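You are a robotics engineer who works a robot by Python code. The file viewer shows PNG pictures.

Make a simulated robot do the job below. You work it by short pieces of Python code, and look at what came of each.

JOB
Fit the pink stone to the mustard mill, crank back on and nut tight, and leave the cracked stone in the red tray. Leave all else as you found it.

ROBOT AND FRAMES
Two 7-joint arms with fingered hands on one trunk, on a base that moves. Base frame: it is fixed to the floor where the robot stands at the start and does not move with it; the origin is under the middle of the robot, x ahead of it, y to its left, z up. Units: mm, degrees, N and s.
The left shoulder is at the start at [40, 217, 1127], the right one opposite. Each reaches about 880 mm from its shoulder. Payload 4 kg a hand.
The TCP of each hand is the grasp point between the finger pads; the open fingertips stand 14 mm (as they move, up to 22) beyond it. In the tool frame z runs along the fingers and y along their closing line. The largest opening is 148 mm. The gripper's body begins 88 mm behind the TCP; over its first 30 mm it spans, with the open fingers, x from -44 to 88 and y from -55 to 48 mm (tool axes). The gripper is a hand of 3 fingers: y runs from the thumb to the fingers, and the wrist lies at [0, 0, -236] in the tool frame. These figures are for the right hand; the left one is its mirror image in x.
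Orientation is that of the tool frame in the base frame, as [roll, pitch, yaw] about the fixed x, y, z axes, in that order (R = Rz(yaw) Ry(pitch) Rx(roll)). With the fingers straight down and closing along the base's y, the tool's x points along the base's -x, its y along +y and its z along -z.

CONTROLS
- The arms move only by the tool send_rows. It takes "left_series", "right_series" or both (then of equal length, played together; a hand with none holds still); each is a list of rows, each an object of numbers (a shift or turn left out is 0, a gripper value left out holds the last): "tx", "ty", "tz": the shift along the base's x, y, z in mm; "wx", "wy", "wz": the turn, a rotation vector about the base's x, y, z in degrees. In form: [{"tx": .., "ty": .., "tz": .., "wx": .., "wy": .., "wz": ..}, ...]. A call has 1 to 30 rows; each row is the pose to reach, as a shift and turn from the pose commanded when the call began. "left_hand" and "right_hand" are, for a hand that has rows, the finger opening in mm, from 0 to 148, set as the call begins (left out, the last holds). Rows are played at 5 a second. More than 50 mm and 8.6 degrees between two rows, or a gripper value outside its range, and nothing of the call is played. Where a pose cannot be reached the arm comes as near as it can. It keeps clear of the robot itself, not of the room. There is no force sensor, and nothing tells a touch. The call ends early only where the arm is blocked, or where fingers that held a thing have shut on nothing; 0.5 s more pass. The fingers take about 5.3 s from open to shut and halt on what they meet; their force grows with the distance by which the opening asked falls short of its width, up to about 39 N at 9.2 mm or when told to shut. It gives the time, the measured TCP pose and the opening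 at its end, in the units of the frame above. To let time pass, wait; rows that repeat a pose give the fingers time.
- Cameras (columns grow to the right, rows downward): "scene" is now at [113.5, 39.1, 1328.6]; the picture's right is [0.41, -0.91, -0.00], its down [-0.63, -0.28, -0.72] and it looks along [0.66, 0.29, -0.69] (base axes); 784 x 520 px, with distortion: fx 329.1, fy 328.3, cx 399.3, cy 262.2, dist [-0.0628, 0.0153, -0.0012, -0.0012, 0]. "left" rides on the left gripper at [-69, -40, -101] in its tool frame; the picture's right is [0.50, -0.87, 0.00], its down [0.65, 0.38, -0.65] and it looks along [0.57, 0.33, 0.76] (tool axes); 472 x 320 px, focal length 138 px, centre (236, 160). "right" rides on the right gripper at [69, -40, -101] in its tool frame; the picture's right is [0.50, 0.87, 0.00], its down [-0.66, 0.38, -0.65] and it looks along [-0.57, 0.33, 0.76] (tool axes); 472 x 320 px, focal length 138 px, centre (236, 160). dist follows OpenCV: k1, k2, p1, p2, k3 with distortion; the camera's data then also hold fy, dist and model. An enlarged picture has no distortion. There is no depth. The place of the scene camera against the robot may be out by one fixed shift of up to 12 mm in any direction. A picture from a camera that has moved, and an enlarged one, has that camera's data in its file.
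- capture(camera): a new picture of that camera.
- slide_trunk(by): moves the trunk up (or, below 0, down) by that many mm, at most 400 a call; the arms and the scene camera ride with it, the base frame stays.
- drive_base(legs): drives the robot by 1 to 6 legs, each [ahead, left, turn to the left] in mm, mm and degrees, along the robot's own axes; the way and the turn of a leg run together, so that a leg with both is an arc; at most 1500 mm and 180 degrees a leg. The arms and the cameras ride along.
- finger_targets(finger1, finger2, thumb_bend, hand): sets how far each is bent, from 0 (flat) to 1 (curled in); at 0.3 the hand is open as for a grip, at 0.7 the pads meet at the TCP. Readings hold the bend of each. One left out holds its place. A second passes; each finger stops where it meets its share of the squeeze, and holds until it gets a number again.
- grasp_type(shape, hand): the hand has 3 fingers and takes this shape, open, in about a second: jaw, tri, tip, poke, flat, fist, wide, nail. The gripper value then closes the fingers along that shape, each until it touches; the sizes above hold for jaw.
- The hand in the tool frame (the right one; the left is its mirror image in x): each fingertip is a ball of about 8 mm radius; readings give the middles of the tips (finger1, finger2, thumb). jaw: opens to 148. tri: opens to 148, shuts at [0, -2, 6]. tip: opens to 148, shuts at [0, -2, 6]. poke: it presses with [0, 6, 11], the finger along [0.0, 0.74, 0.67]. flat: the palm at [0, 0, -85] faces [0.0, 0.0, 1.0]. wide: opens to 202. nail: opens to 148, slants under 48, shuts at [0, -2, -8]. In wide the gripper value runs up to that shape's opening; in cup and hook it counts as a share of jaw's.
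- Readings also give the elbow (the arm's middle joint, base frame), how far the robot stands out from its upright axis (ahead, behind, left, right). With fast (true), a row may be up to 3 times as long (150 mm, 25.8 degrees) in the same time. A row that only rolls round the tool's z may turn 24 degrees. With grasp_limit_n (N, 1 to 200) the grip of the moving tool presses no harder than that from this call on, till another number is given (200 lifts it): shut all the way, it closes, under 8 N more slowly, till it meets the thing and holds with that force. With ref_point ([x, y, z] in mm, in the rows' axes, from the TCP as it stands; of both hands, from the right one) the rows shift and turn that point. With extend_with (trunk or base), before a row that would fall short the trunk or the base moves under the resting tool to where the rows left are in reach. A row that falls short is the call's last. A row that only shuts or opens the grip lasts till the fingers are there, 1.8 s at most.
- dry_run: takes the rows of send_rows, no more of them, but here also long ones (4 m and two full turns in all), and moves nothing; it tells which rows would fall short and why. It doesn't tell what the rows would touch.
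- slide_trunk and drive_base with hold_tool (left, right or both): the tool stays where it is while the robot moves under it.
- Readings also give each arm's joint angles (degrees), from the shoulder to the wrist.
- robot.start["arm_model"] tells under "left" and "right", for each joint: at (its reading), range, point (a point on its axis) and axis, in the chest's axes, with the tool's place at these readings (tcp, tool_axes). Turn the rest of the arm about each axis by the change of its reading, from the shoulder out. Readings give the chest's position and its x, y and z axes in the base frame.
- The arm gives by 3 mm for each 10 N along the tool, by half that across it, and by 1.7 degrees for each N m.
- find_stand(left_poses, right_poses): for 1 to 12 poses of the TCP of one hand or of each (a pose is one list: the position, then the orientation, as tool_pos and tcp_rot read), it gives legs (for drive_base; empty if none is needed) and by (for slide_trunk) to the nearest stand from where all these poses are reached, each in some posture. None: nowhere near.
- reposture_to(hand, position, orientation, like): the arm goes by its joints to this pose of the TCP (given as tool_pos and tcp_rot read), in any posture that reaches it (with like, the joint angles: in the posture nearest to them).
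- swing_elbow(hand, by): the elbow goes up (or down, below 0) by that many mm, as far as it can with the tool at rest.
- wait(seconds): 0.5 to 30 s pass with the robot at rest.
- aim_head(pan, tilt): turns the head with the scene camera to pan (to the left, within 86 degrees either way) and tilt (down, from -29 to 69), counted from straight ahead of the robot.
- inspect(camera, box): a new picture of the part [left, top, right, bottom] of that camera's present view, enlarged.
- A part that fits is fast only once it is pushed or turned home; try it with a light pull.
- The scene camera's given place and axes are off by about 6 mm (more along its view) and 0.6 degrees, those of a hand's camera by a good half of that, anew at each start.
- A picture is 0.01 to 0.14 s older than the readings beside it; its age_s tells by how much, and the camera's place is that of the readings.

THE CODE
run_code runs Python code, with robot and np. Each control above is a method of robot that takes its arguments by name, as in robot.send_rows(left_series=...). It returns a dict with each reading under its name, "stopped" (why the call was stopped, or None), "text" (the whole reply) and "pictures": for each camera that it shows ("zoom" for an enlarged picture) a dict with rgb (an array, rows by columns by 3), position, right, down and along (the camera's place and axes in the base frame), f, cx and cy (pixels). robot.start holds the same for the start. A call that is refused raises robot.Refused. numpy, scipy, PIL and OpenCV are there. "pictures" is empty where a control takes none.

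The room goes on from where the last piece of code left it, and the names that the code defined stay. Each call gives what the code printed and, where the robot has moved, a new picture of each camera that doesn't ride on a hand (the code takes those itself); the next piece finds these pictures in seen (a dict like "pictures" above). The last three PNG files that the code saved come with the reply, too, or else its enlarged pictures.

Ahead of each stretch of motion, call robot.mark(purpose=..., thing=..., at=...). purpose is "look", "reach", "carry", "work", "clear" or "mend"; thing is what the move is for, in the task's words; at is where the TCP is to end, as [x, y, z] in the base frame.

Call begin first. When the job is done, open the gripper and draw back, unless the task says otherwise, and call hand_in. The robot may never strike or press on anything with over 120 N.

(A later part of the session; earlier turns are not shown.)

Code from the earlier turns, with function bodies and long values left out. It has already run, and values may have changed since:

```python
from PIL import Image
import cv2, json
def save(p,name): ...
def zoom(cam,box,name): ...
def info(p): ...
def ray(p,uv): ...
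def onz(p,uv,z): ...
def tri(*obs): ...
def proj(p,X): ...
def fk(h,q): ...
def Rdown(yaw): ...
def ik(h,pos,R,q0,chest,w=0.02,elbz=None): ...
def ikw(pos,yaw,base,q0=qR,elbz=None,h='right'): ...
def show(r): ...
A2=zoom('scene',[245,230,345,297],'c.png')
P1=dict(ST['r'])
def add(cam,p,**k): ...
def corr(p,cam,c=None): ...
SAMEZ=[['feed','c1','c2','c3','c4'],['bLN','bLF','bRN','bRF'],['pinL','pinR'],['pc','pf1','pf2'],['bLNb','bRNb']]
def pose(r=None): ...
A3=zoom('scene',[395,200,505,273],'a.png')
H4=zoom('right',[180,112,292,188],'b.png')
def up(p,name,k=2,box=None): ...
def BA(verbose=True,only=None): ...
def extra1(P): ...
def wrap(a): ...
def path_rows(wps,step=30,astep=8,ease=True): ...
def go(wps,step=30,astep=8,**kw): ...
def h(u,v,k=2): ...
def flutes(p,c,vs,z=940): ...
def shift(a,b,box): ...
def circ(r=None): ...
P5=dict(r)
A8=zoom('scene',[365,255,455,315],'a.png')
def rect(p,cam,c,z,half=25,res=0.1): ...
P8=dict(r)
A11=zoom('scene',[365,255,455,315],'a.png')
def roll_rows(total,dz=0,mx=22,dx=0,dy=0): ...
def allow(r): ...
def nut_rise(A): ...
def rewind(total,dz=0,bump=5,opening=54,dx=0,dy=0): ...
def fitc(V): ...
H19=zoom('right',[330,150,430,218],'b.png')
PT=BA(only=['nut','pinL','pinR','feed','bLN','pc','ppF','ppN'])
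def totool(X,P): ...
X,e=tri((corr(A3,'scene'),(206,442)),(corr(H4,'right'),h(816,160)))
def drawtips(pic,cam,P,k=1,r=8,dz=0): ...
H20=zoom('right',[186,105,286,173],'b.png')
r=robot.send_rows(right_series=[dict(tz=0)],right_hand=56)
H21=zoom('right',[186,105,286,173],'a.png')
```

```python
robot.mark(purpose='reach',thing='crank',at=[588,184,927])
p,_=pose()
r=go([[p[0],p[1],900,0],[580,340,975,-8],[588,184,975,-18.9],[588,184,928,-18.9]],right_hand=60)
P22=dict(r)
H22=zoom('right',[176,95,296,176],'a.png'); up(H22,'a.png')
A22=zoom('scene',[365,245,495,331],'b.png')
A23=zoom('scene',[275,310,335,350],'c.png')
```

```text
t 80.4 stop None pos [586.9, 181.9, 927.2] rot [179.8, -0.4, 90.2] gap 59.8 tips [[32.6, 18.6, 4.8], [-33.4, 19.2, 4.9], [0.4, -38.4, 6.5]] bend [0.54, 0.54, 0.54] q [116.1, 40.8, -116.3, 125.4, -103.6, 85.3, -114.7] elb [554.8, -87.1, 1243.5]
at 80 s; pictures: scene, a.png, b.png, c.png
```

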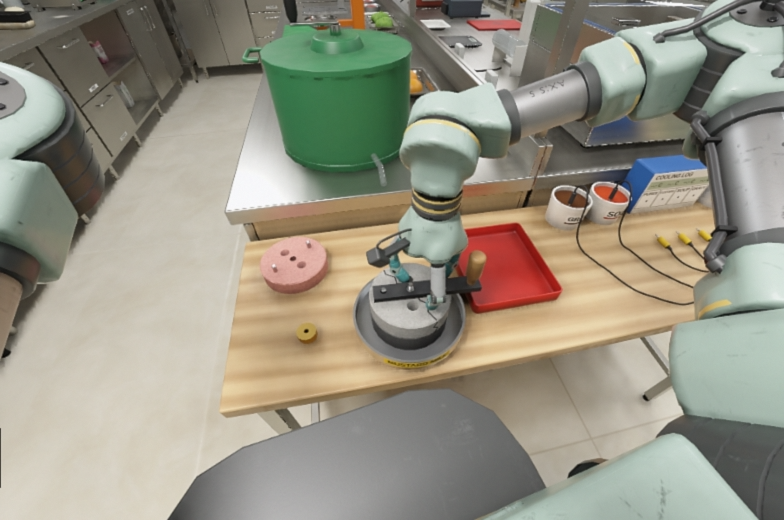

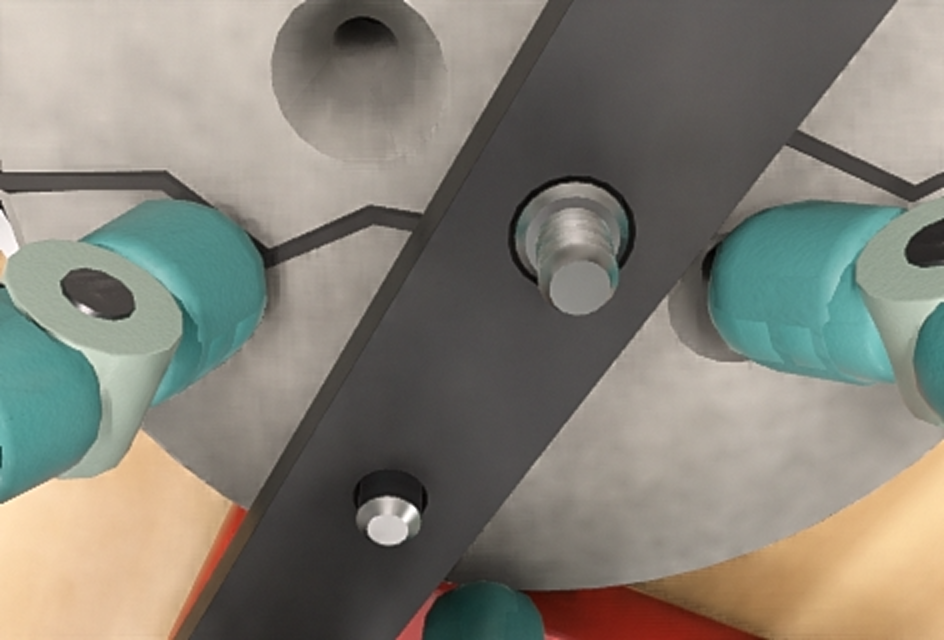

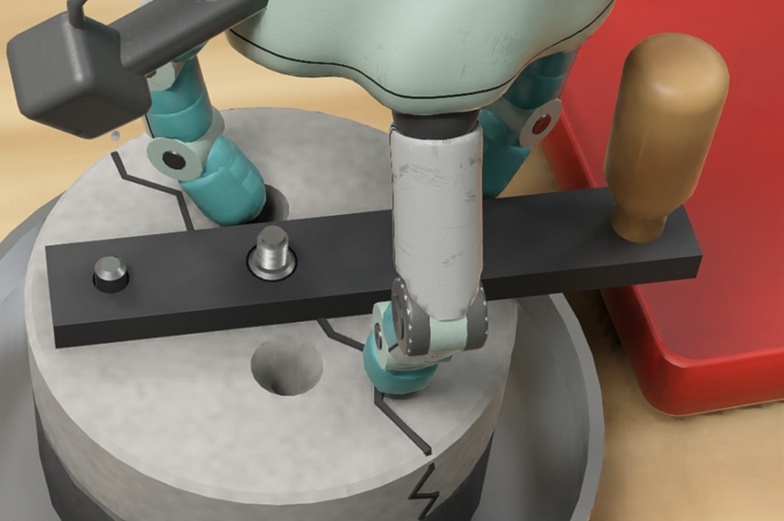

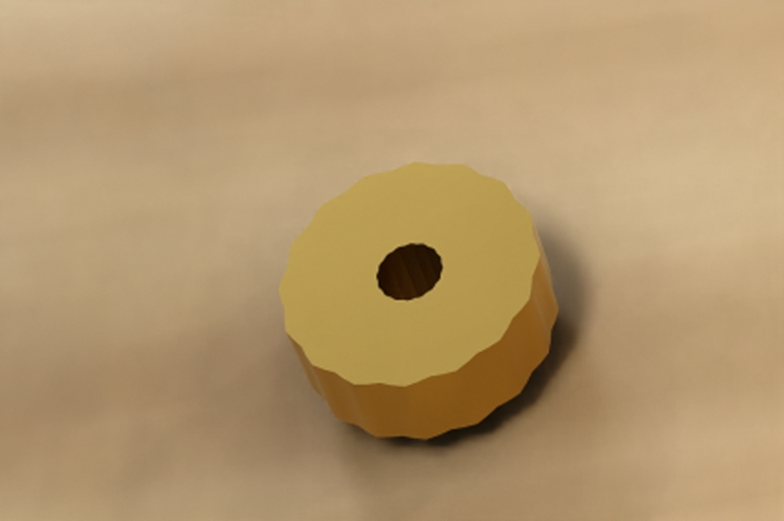

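```python
r=robot.send_rows(right_series=[dict(tx=1,ty=0.5,tz=-1.5)]*6,right_hand=28);show(r);P24=dict(r)
H24=zoom('right',[176,95,296,176],'a.png'); up(H24,'a.png')
A24=zoom('scene',[365,245,495,331],'b.png')
```

```text
t 82.2 stop None pos [587.7, 183.4, 926.2] rot [-179.7, -0.1, 90.4] gap 35.3 tips [[11.5, 12.2, 2.3], [-12.0, 12.4, 1.4], [-0.4, -25.1, 4.7]] bend [0.67, 0.67, 0.6] q [115.9, 40.6, -116.3, 124.8, -103.3, 85.5, -115.4] elb [553.5, -87.0, 1245.2]
at 82 s; pictures: scene, a.png, b.png
```

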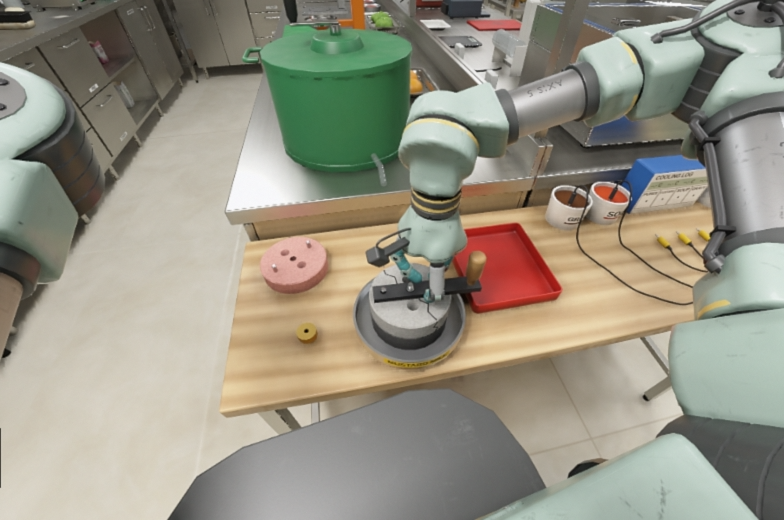

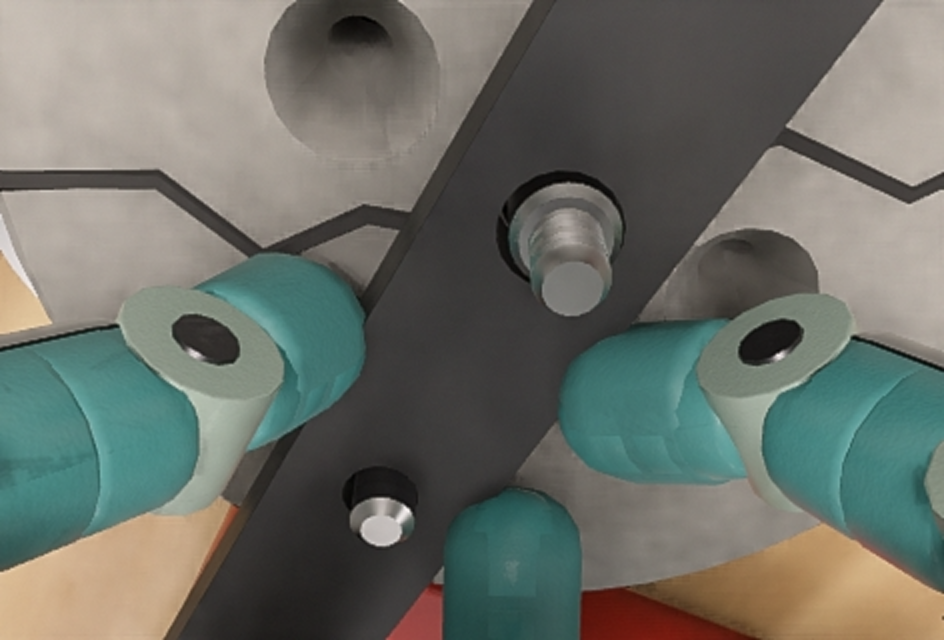

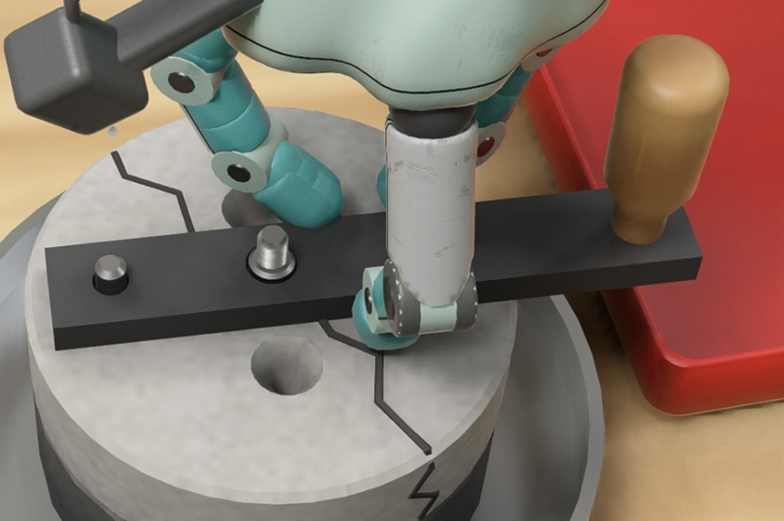

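```python
robot.mark(purpose='mend',thing='crank',at=[588,182,923])
r=robot.send_rows(right_series=[dict(tz=0),dict(tz=0),dict(ty=-1,tz=-1.5),dict(ty=-1.5,tz=-3)],right_hand=48,grasp_limit_n=15);show(r);P25=dict(r)
H25=zoom('right',[176,95,296,176],'a.png'); up(H25,'a.png')
A25=zoom('scene',[385,260,475,320],'b.png')
```

```text
t 84.2 stop None pos [588.6, 182.1, 926.1] rot [179.7, -0.2, 90.4] gap 47.1 tips [[27.9, 15.3, 6.4], [-27.2, 15.0, 5.4], [-0.1, -30.8, 5.1]] bend [0.57, 0.58, 0.57] q [116.0, 40.8, -116.3, 124.9, -103.7, 85.4, -115.2] elb [553.5, -85.5, 1245.4]
at 84 s; pictures: scene, a.png, b.png
```

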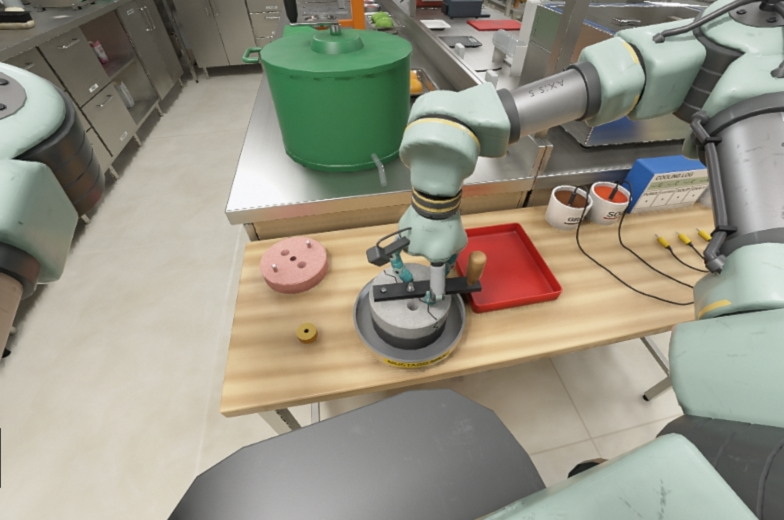

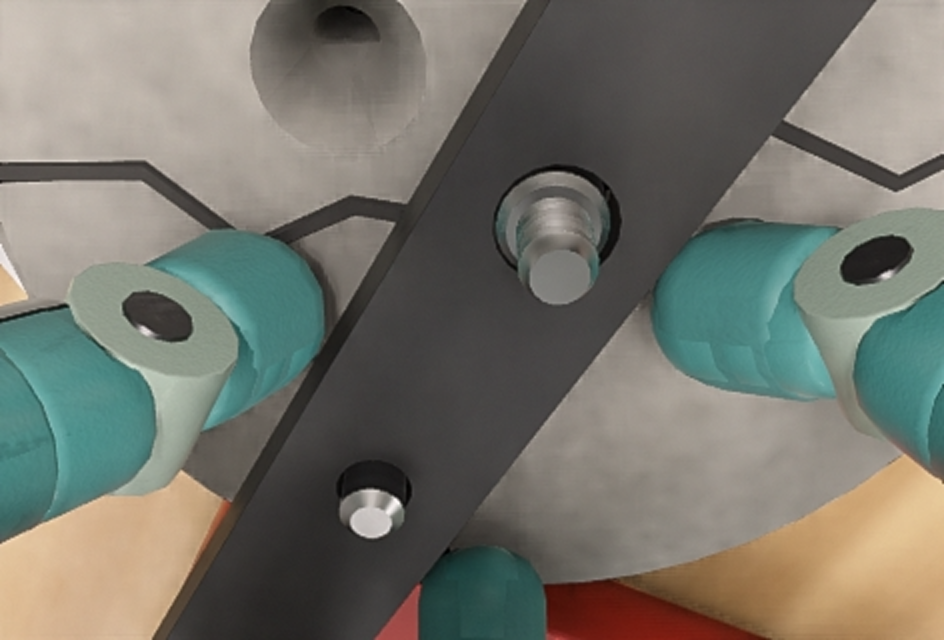

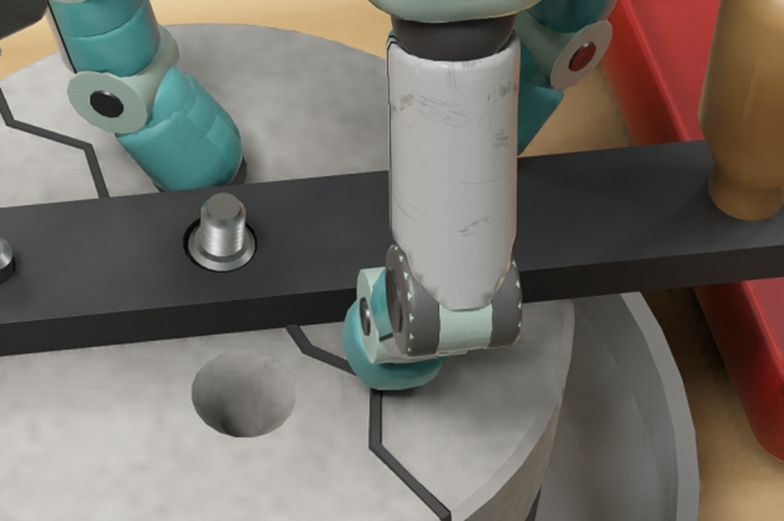

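```python
r=robot.finger_targets(finger1=0.62,finger2=0.62,thumb_bend=0.65,hand='right');show(r);P26=dict(r)
H26=zoom('right',[176,95,296,176],'a.png'); up(H26,'a.png')
A26=zoom('scene',[385,260,475,320],'b.png')
```

```text
t 85.2 stop None pos [588.4, 181.5, 928.9] rot [-179.9, -0.1, 90.5] gap 36.3 tips [[26.4, 14.8, 7.3], [-24.6, 13.7, 8.4], [0.4, -28.9, 8.0]] bend [0.58, 0.58, 0.61] q [116.1, 40.8, -116.2, 124.6, -103.0, 85.6, -115.9] elb [553.5, -85.5, 1245.4]
at 85 s; pictures: scene, a.png, b.png
```

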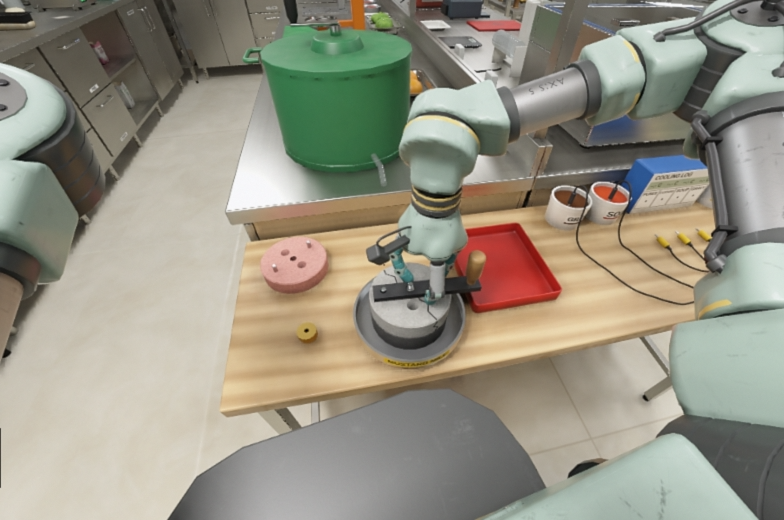

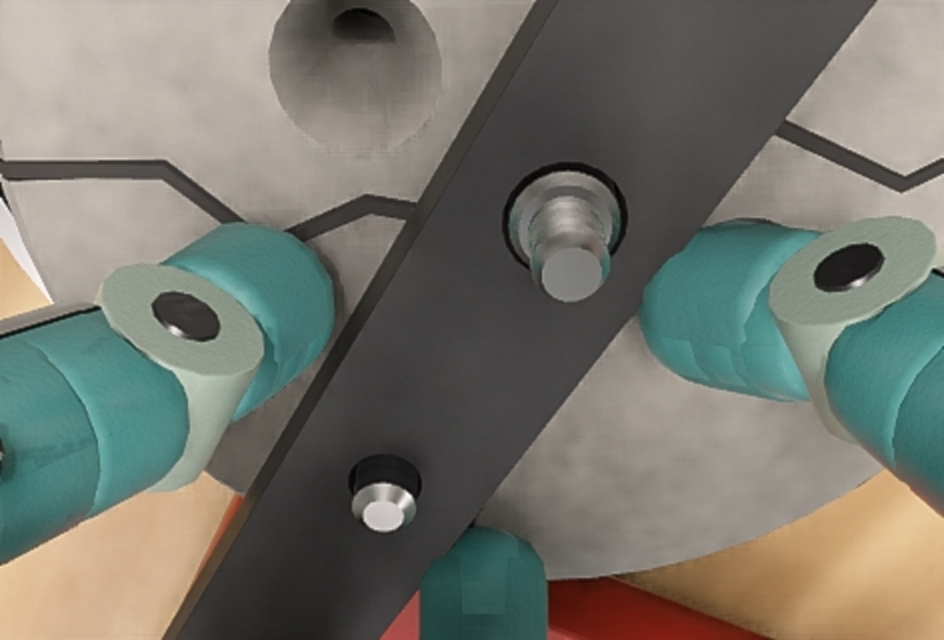

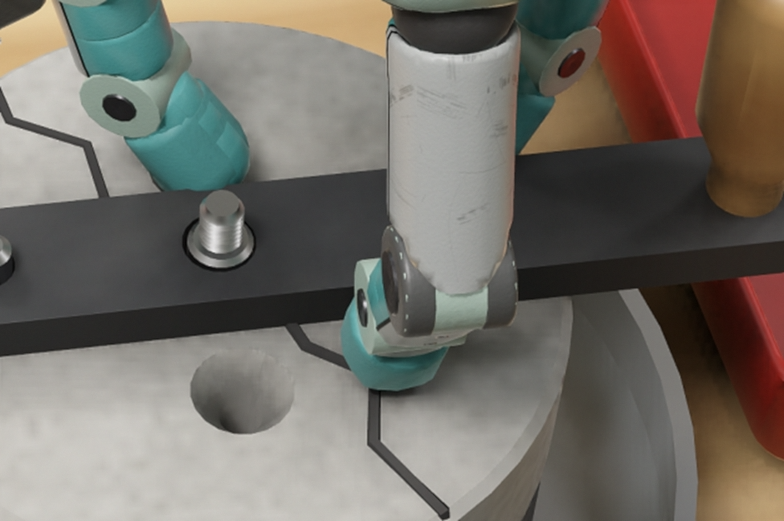

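```python
r=robot.send_rows(right_series=[dict(tz=2),dict(tz=3.2),dict(tz=3.2),dict(tz=3.2)]);show(r);P27=dict(r)
H27=zoom('right',[176,95,296,176],'a.png'); up(H27,'a.png')
A27=zoom('scene',[385,260,475,320],'b.png')
```

```text
t 86.6 stop None pos [588.7, 181.8, 929.6] rot [179.7, -0.4, 90.3] gap 35.8 tips [[25.6, 13.7, 9.2], [-24.7, 13.6, 7.7], [-0.7, -29.9, 8.6]] bend [0.58, 0.58, 0.61] q [117.0, 40.7, -117.1, 125.0, -102.8, 84.5, -115.1] elb [551.2, -87.5, 1249.6]
at 87 s; pictures: scene, a.png, b.png
```

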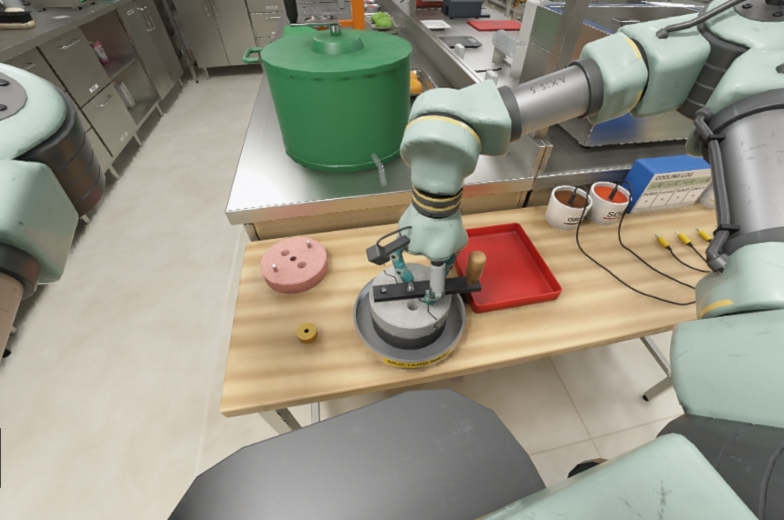

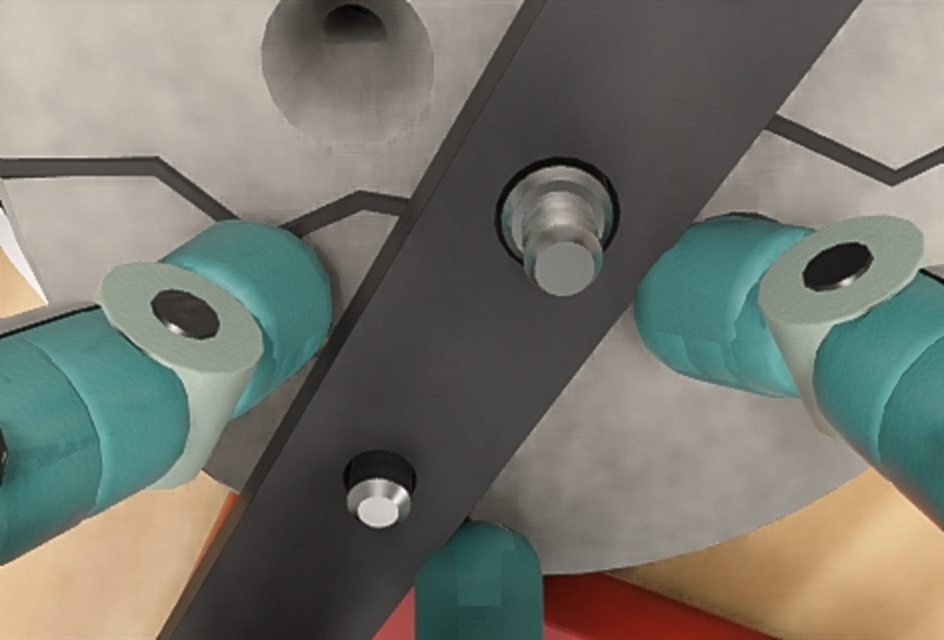

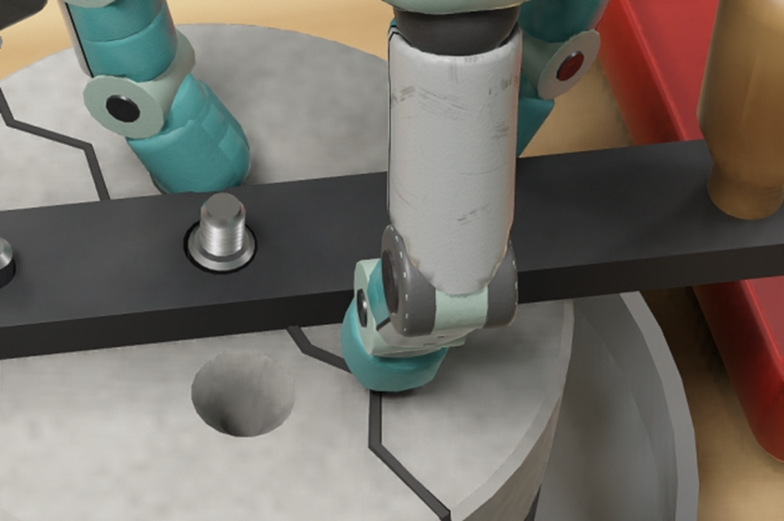

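```python
r=robot.finger_targets(finger1=0.625,finger2=0.625,thumb_bend=0.67,hand='right');show(r);P28=dict(r)
H28=zoom('right',[176,95,296,176],'a.png'); up(H28,'a.png')
A28=zoom('scene',[385,260,475,320],'b.png')
```

```text
t 88.0 stop None pos [585.3, 181.9, 928.9] rot [-179.3, -0.2, 90.3] gap 35.2 tips [[28.2, 17.0, 7.2], [-22.1, 14.0, 6.8], [-0.4, -24.6, 8.8]] bend [0.56, 0.6, 0.64] q [116.8, 40.6, -117.1, 124.5, -101.9, 84.8, -116.0] elb [553.8, -84.3, 1248.3]
at 88 s; pictures: scene, a.png, b.png
```

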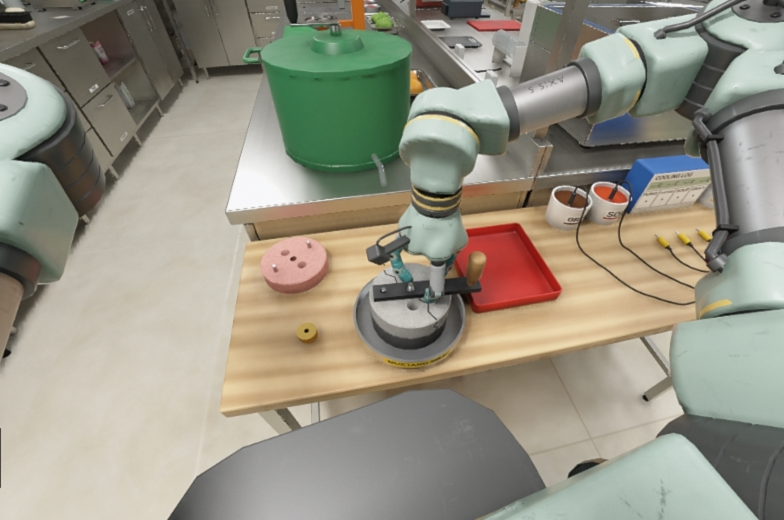

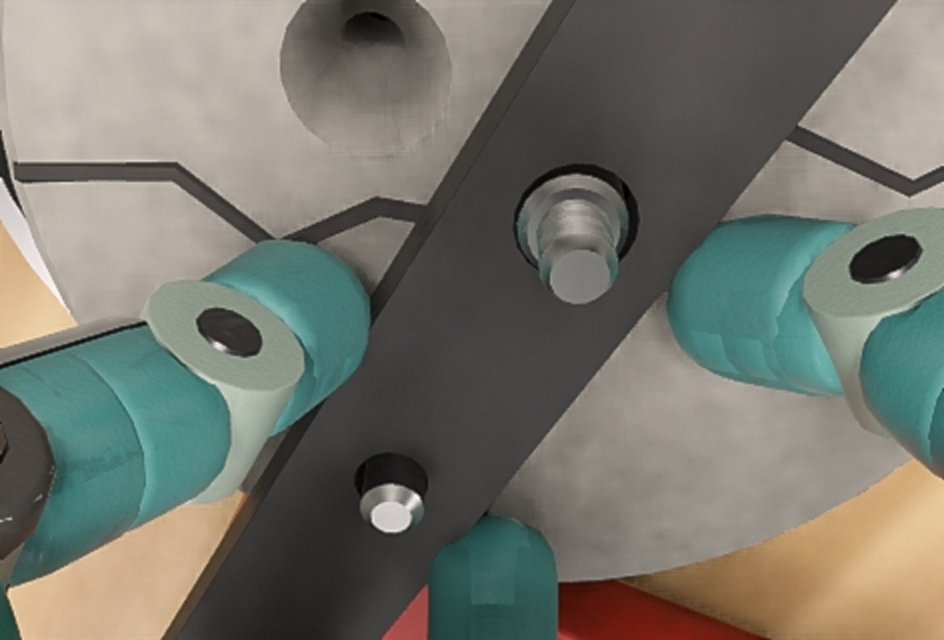

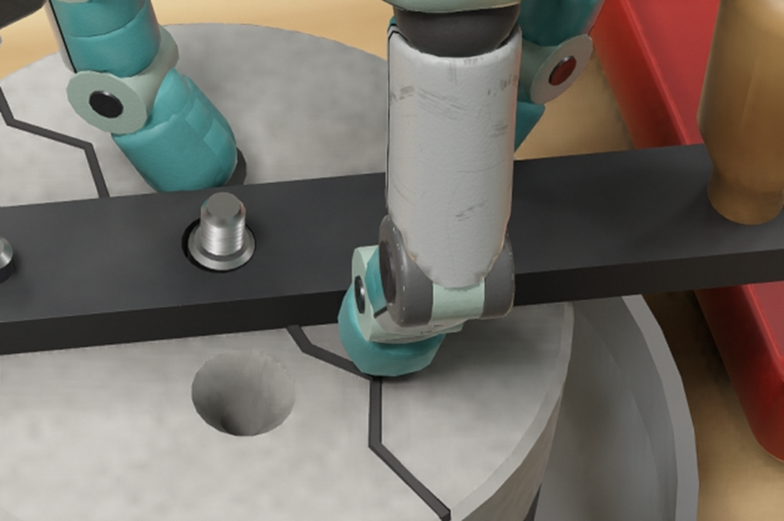

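```python
robot.mark(purpose='carry',thing='crank',at=[588,182,934])
r=robot.send_rows(right_series=[dict(tz=2,tx=-0.5),dict(tz=4,tx=-1),dict(tz=6,tx=-1),dict(tz=7,tx=-1)]);show(r);P29=dict(r)
H29=zoom('right',[176,95,296,176],'a.png'); up(H29,'a.png')
A29=zoom('scene',[365,245,495,331],'b.png')
```

```text
t 89.4 stop None pos [585.8, 181.5, 930.4] rot [-179.8, -0.2, 90.3] gap 33.2 tips [[28.2, 17.0, 7.2], [-21.0, 14.4, 5.7], [0.2, -21.6, 8.2]] bend [0.56, 0.6, 0.65] q [117.3, 40.7, -117.1, 125.4, -102.4, 84.9, -115.2] elb [549.3, -86.9, 1249.1]
at 89 s; pictures: scene, a.png, b.png
```

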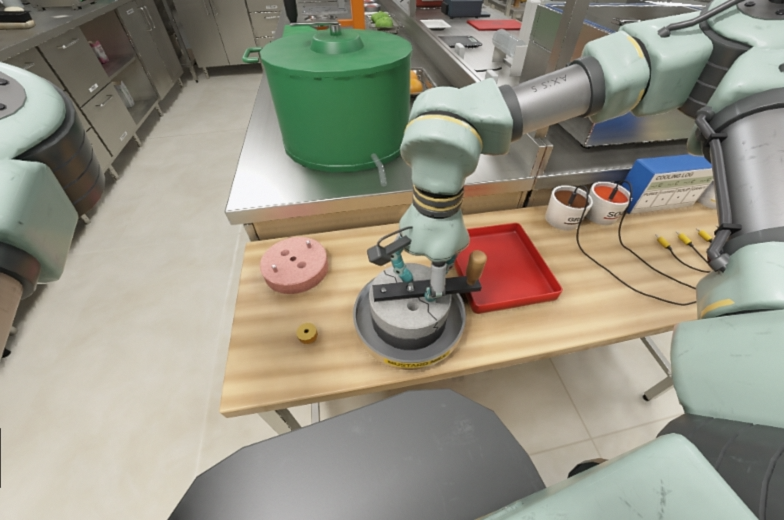

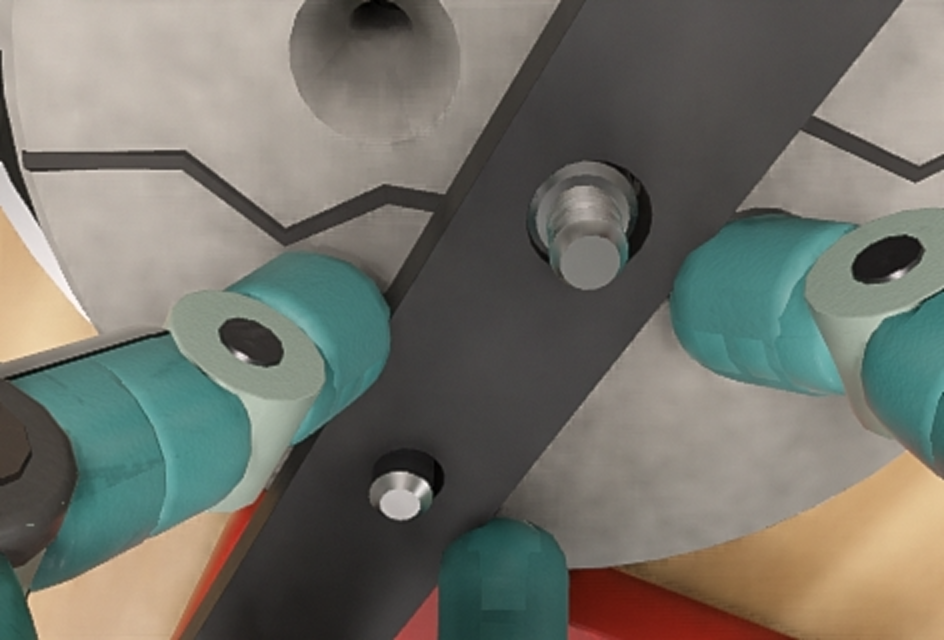

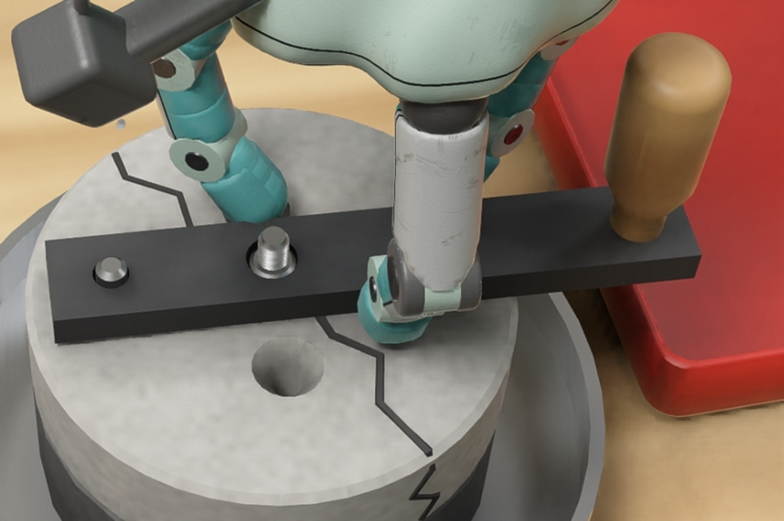

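```python
r=robot.finger_targets(finger1=0.625,hand='right');show(r)
r=robot.send_rows(right_series=[dict(tz=2),dict(tz=4),dict(tz=6)]);show(r);P30=dict(r)
H30=zoom('right',[176,95,296,176],'a.png'); up(H30,'a.png')
A30=zoom('scene',[365,245,495,331],'b.png')
```

```text
t 90.3 stop None pos [586.7, 181.5, 931.7] rot [-179.9, -0.3, 90.2] gap 28.8 tips [[22.8, 14.9, 6.8], [-21.0, 14.4, 5.7], [0.2, -21.6, 8.2]] bend [0.59, 0.6, 0.66] q [117.4, 40.9, -117.0, 125.4, -102.4, 85.0, -115.2] elb [548.9, -87.7, 1248.5]
t 91.4 stop None pos [586.0, 180.3, 936.3] rot [-179.7, -0.2, 90.2] gap 25.8 tips [[20.9, 13.8, 7.1], [-21.9, 14.1, 7.3], [0.4, -21.2, 8.2]] bend [0.6, 0.6, 0.66] q [117.8, 40.7, -116.8, 125.2, -101.7, 85.5, -115.6] elb [547.9, -84.4, 1252.3]
at 91 s; pictures: scene, a.png, b.png
```

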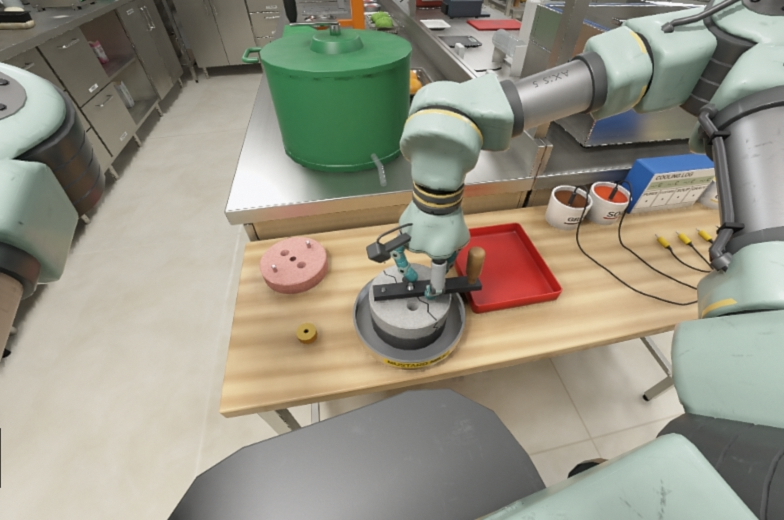

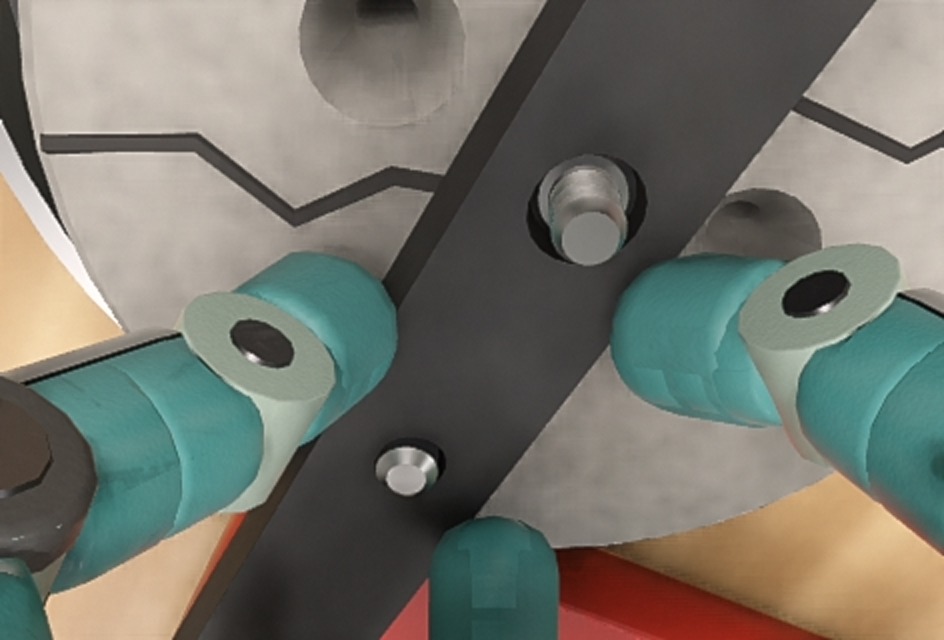

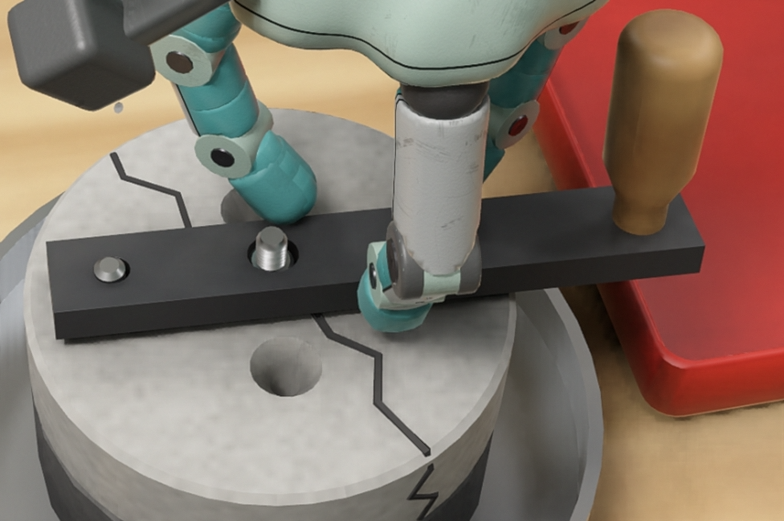

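```python
robot.mark(purpose='mend',thing='crank',at=[587,181,929])
r=robot.send_rows(right_series=[dict(tz=-4),dict(tz=-8),dict(tz=-9)]);show(r)
r=robot.send_rows(right_series=[dict(tz=0)],right_hand=60,grasp_limit_n=200);show(r)
q=corr(A22,'scene');print('handle base',onz(q,(639,224),919))
robot.mark(purpose='reach',thing='crank',at=[580.5,109,975])
p,_=pose()
r=go([[p[0],p[1],1020,0],[580.5,109,1020,-30]])
P31=dict(r)
H31=zoom('right',[156,40,316,148],'a.png'); up(H31,'a.png')
A31=zoom('scene',[365,245,495,331],'b.png')
```

```text
t 92.2 stop None pos [585.6, 182.5, 934.4] rot [179.8, -0.2, 90.2] gap 26.1 tips [[20.9, 13.8, 7.1], [-20.9, 14.1, 6.3], [0.4, -21.2, 8.2]] bend [0.61, 0.6, 0.66] q [117.5, 40.9, -116.8, 125.4, -102.4, 85.2, -115.2] elb [550.2, -89.4, 1254.2]
t 94.5 stop None pos [586.6, 182.1, 928.7] rot [180.0, -0.2, 90.2] gap 61.3 tips [[33.7, 18.6, 5.6], [-33.1, 19.0, 6.3], [-0.3, -38.4, 5.2]] bend [0.54, 0.54, 0.53] q [116.9, 40.6, -117.0, 125.4, -102.7, 84.8, -114.8] elb [550.4, -84.7, 1250.0]
handle base [579.57 108.9  919.  ]
t 96.5 stop None pos [579.5, 108.0, 1021.3] rot [-179.8, -0.3, 59.9] gap 61.3 tips [[33.7, 18.6, 5.6], [-33.1, 19.0, 6.3], [-0.3, -38.4, 5.2]] bend [0.54, 0.54, 0.53] q [132.6, 52.6, -117.6, 125.0, -95.8, 99.1, -103.8] elb [483.8, -159.5, 1280.4]
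at 97 s; pictures: scene, a.png, b.png
```

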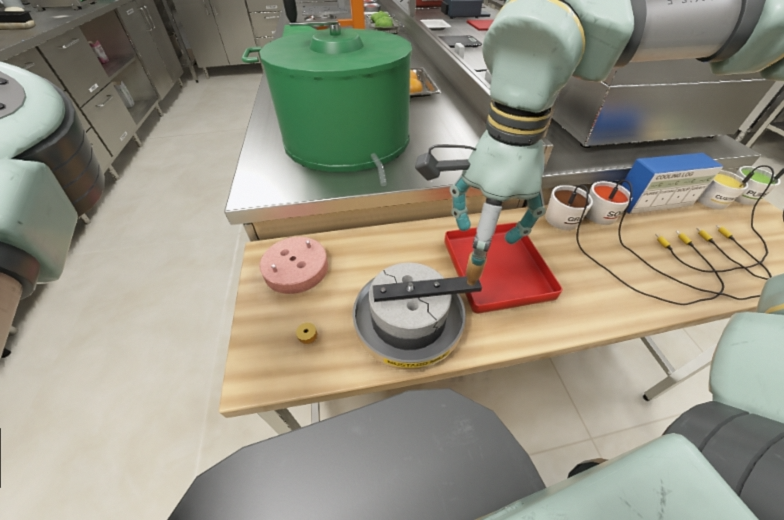

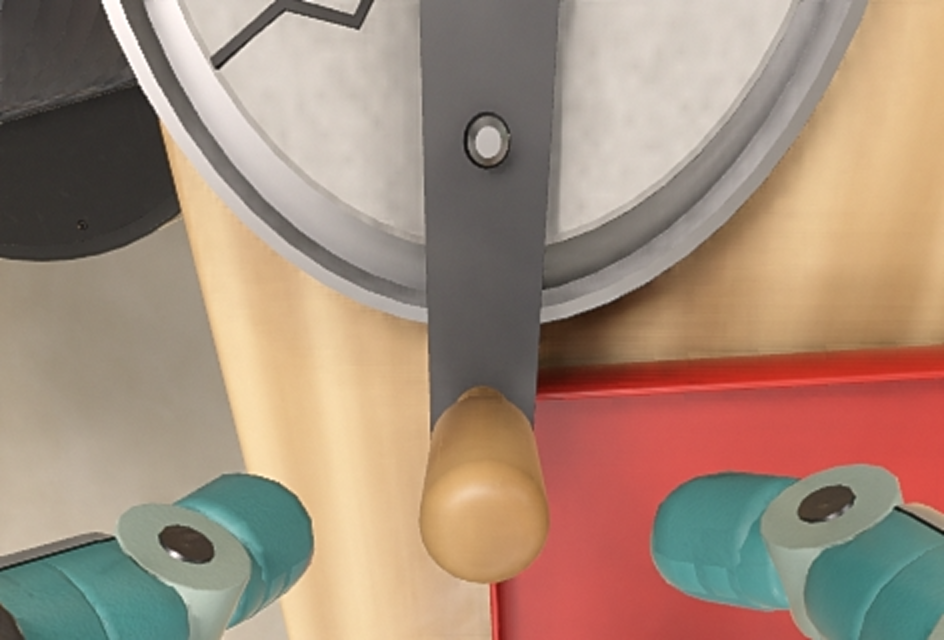

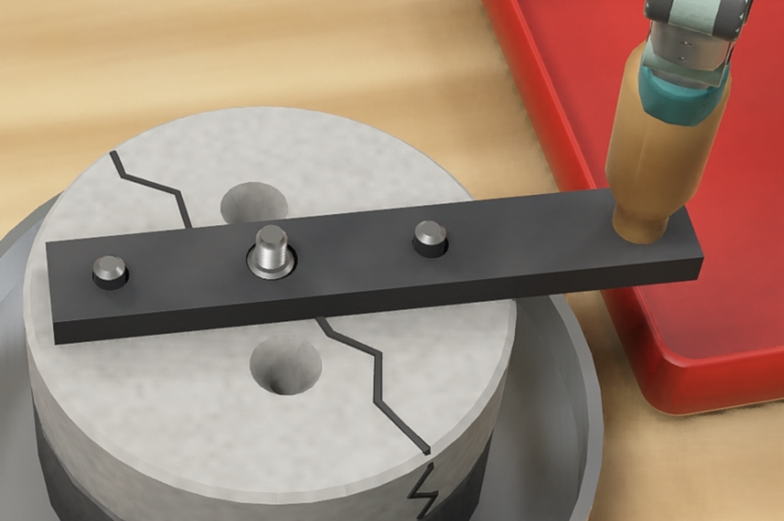

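```python
print(tri((corr(H31,'right'),h(485,520)),(corr(A22,'scene'),(676,82))))
robot.mark(purpose='reach',thing='crank',at=[580,108.7,964])
r=robot.send_rows(right_series=path_rows([[0.3,0.5,-56.5,0]],step=22),right_hand=52);show(r)
r=robot.send_rows(right_series=[dict(tz=0)],right_hand=14);show(r);print(circ());P32=dict(r)
H32=zoom('right',[136,30,336,166],'a.png'); up(H32,'a.png')
A32=zoom('scene',[365,245,495,331],'b.png')
```

```text
(array([581.1, 108.7, 972.9]), [0.2, 0.2])
t 97.7 stop None pos [580.6, 107.3, 964.0] rot [-179.9, 0.0, 60.1] gap 51.4 tips [[29.3, 16.8, 6.2], [-28.7, 16.8, 6.4], [-0.2, -34.6, 5.3]] bend [0.56, 0.56, 0.56] q [125.2, 53.5, -119.3, 128.4, -101.7, 92.7, -97.9] elb [499.2, -157.2, 1252.5]
t 99.1 stop None pos [581.6, 107.9, 962.8] rot [-179.9, -0.1, 60.1] gap 25.7 tips [[15.5, 10.1, 5.2], [-13.5, 7.5, 2.8], [0.1, -17.9, 4.3]] bend [0.65, 0.68, 0.63] q [125.0, 53.5, -119.3, 128.5, -101.8, 92.5, -97.9] elb [499.5, -158.2, 1250.7]
(array([ 1.84, -0.62]), 17.4, array([581.98, 109.82, 958.7 ]))
at 99 s; pictures: scene, a.png, b.png
```

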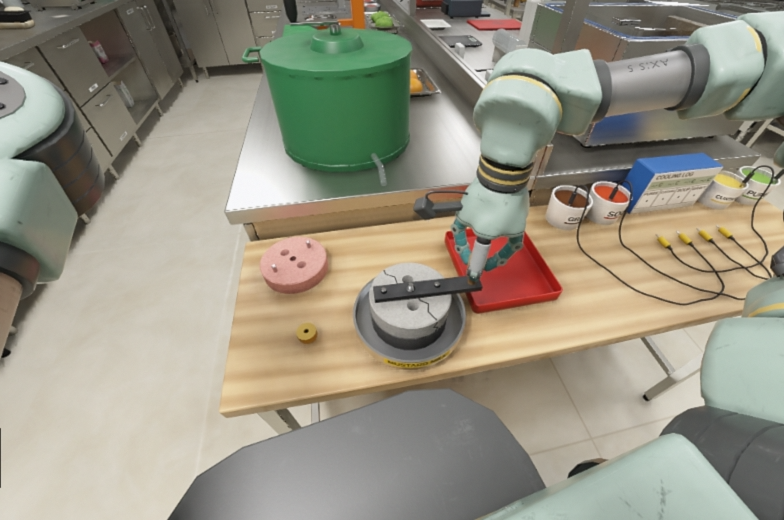

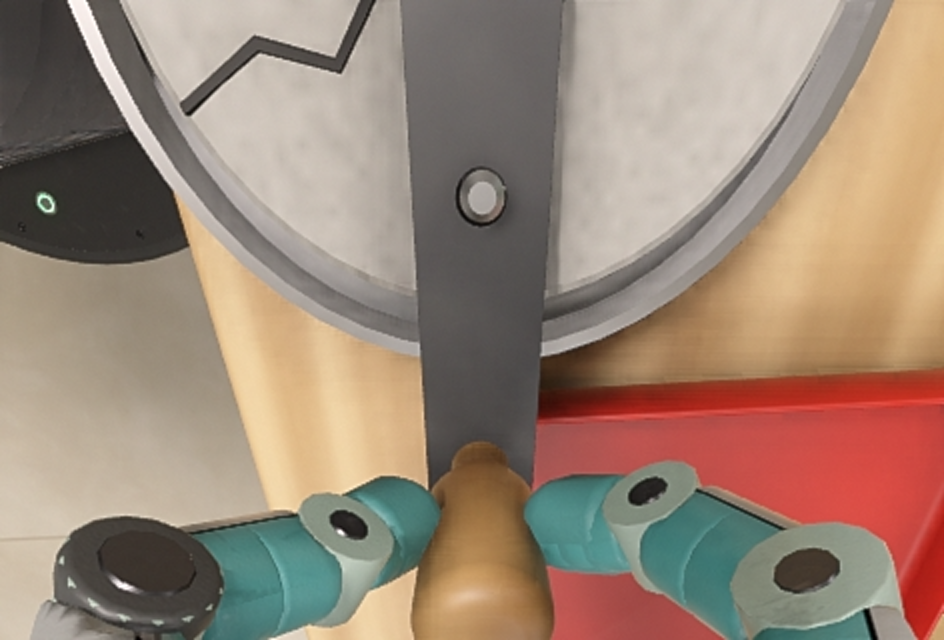

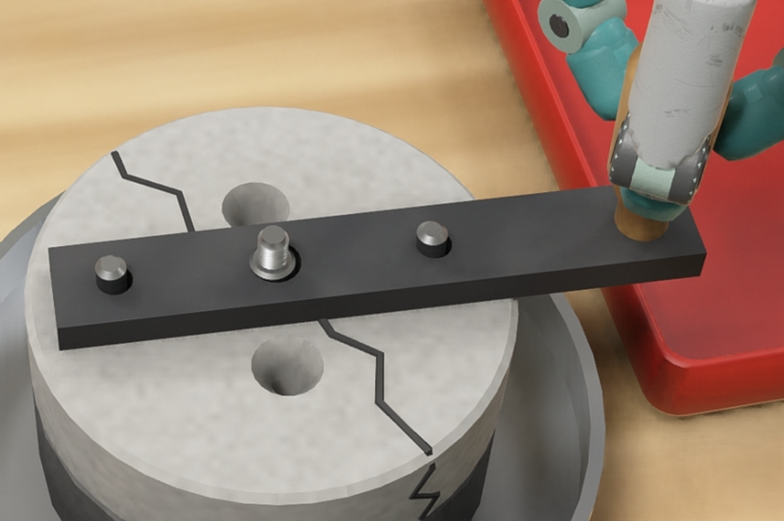

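```python
robot.mark(purpose='carry',thing='crank',at=[581,108,974])
r=robot.send_rows(right_series=[dict(tz=3,wx=0.6),dict(tz=7,wx=1.4),dict(tz=10,wx=2)]);show(r);P33=dict(r)
H33=zoom('right',[136,30,336,166],'a.png'); up(H33,'a.png')
A33=zoom('scene',[365,245,495,331],'b.png')
```

```text
t 100.1 stop None pos [583.8, 108.7, 971.6] rot [-179.1, -1.6, 59.9] gap 25.7 tips [[16.4, 9.1, 5.8], [-12.1, 7.3, 2.1], [0.1, -17.9, 4.3]] bend [0.65, 0.69, 0.63] q [126.0, 54.7, -118.4, 128.1, -100.5, 92.8, -99.0] elb [492.1, -164.2, 1252.0]
at 100 s; pictures: scene, a.png, b.png
```

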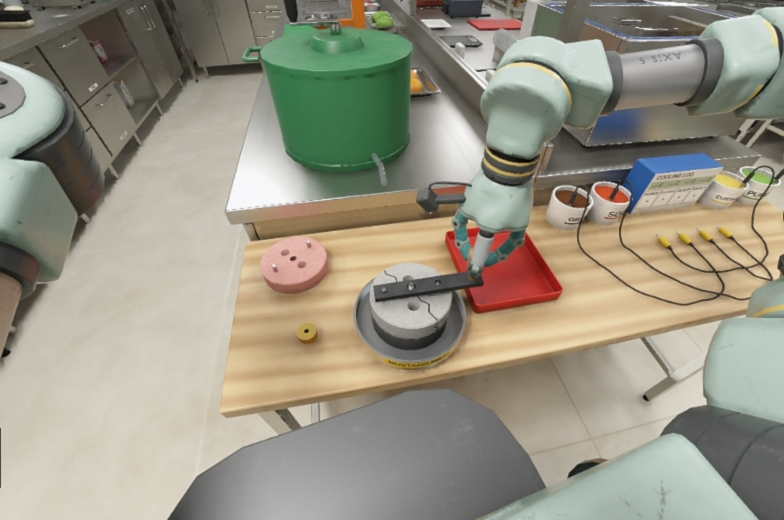

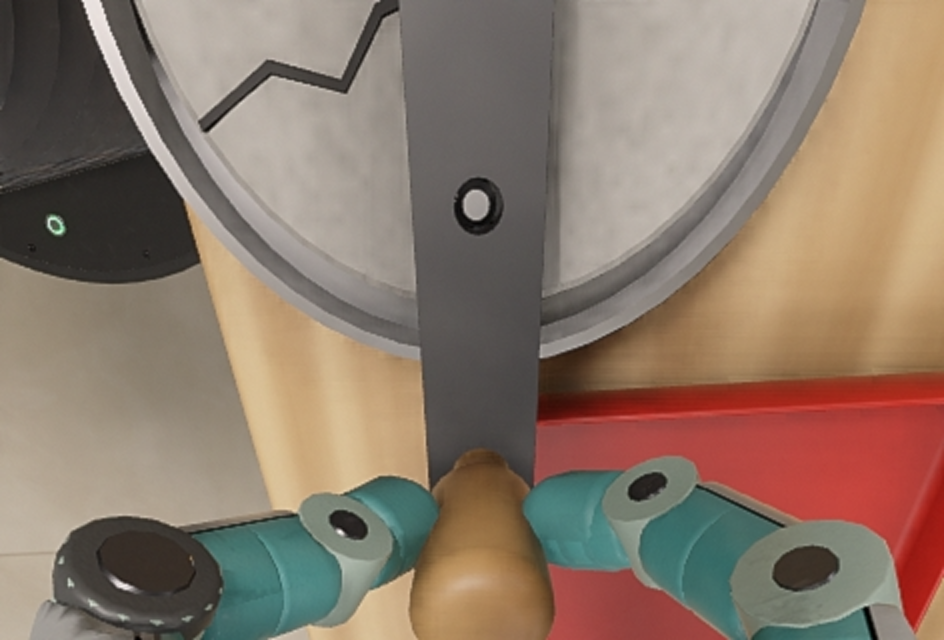

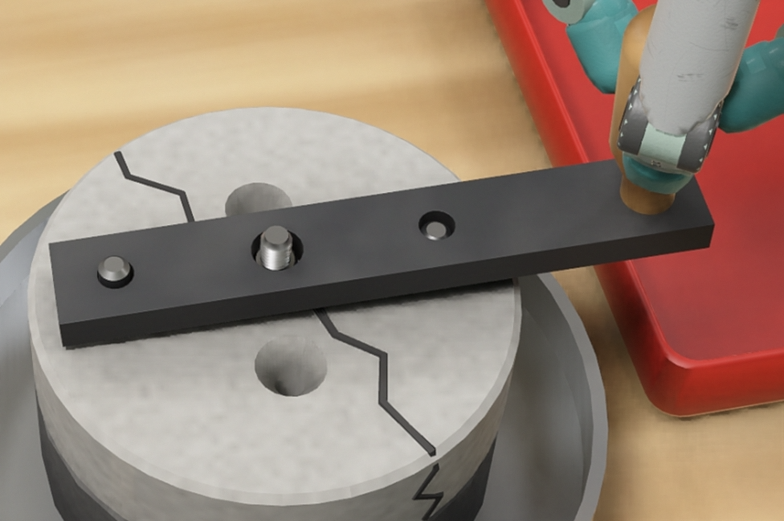

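```python
r=robot.send_rows(right_series=[dict(tz=1,wx=1.2,tx=-0.7),dict(tz=2.5,wx=2.5,tx=-1.3),dict(tz=4,wx=3.5,tx=-1.5)]);show(r);P34=dict(r)
H34=zoom('right',[116,0,356,163],'a.png'); up(H34,'a.png')
A34=zoom('scene',[365,245,495,331],'b.png')
```

```text
t 101.2 stop None pos [580.4, 107.5, 976.7] rot [-177.5, -4.6, 59.6] gap 26.2 tips [[16.4, 9.1, 5.8], [-12.1, 7.3, 2.1], [0.3, -17.2, 4.4]] bend [0.65, 0.69, 0.63] q [126.0, 57.4, -117.2, 128.7, -99.3, 91.4, -99.6] elb [485.8, -178.7, 1244.4]
at 101 s; pictures: scene, a.png, b.png
```

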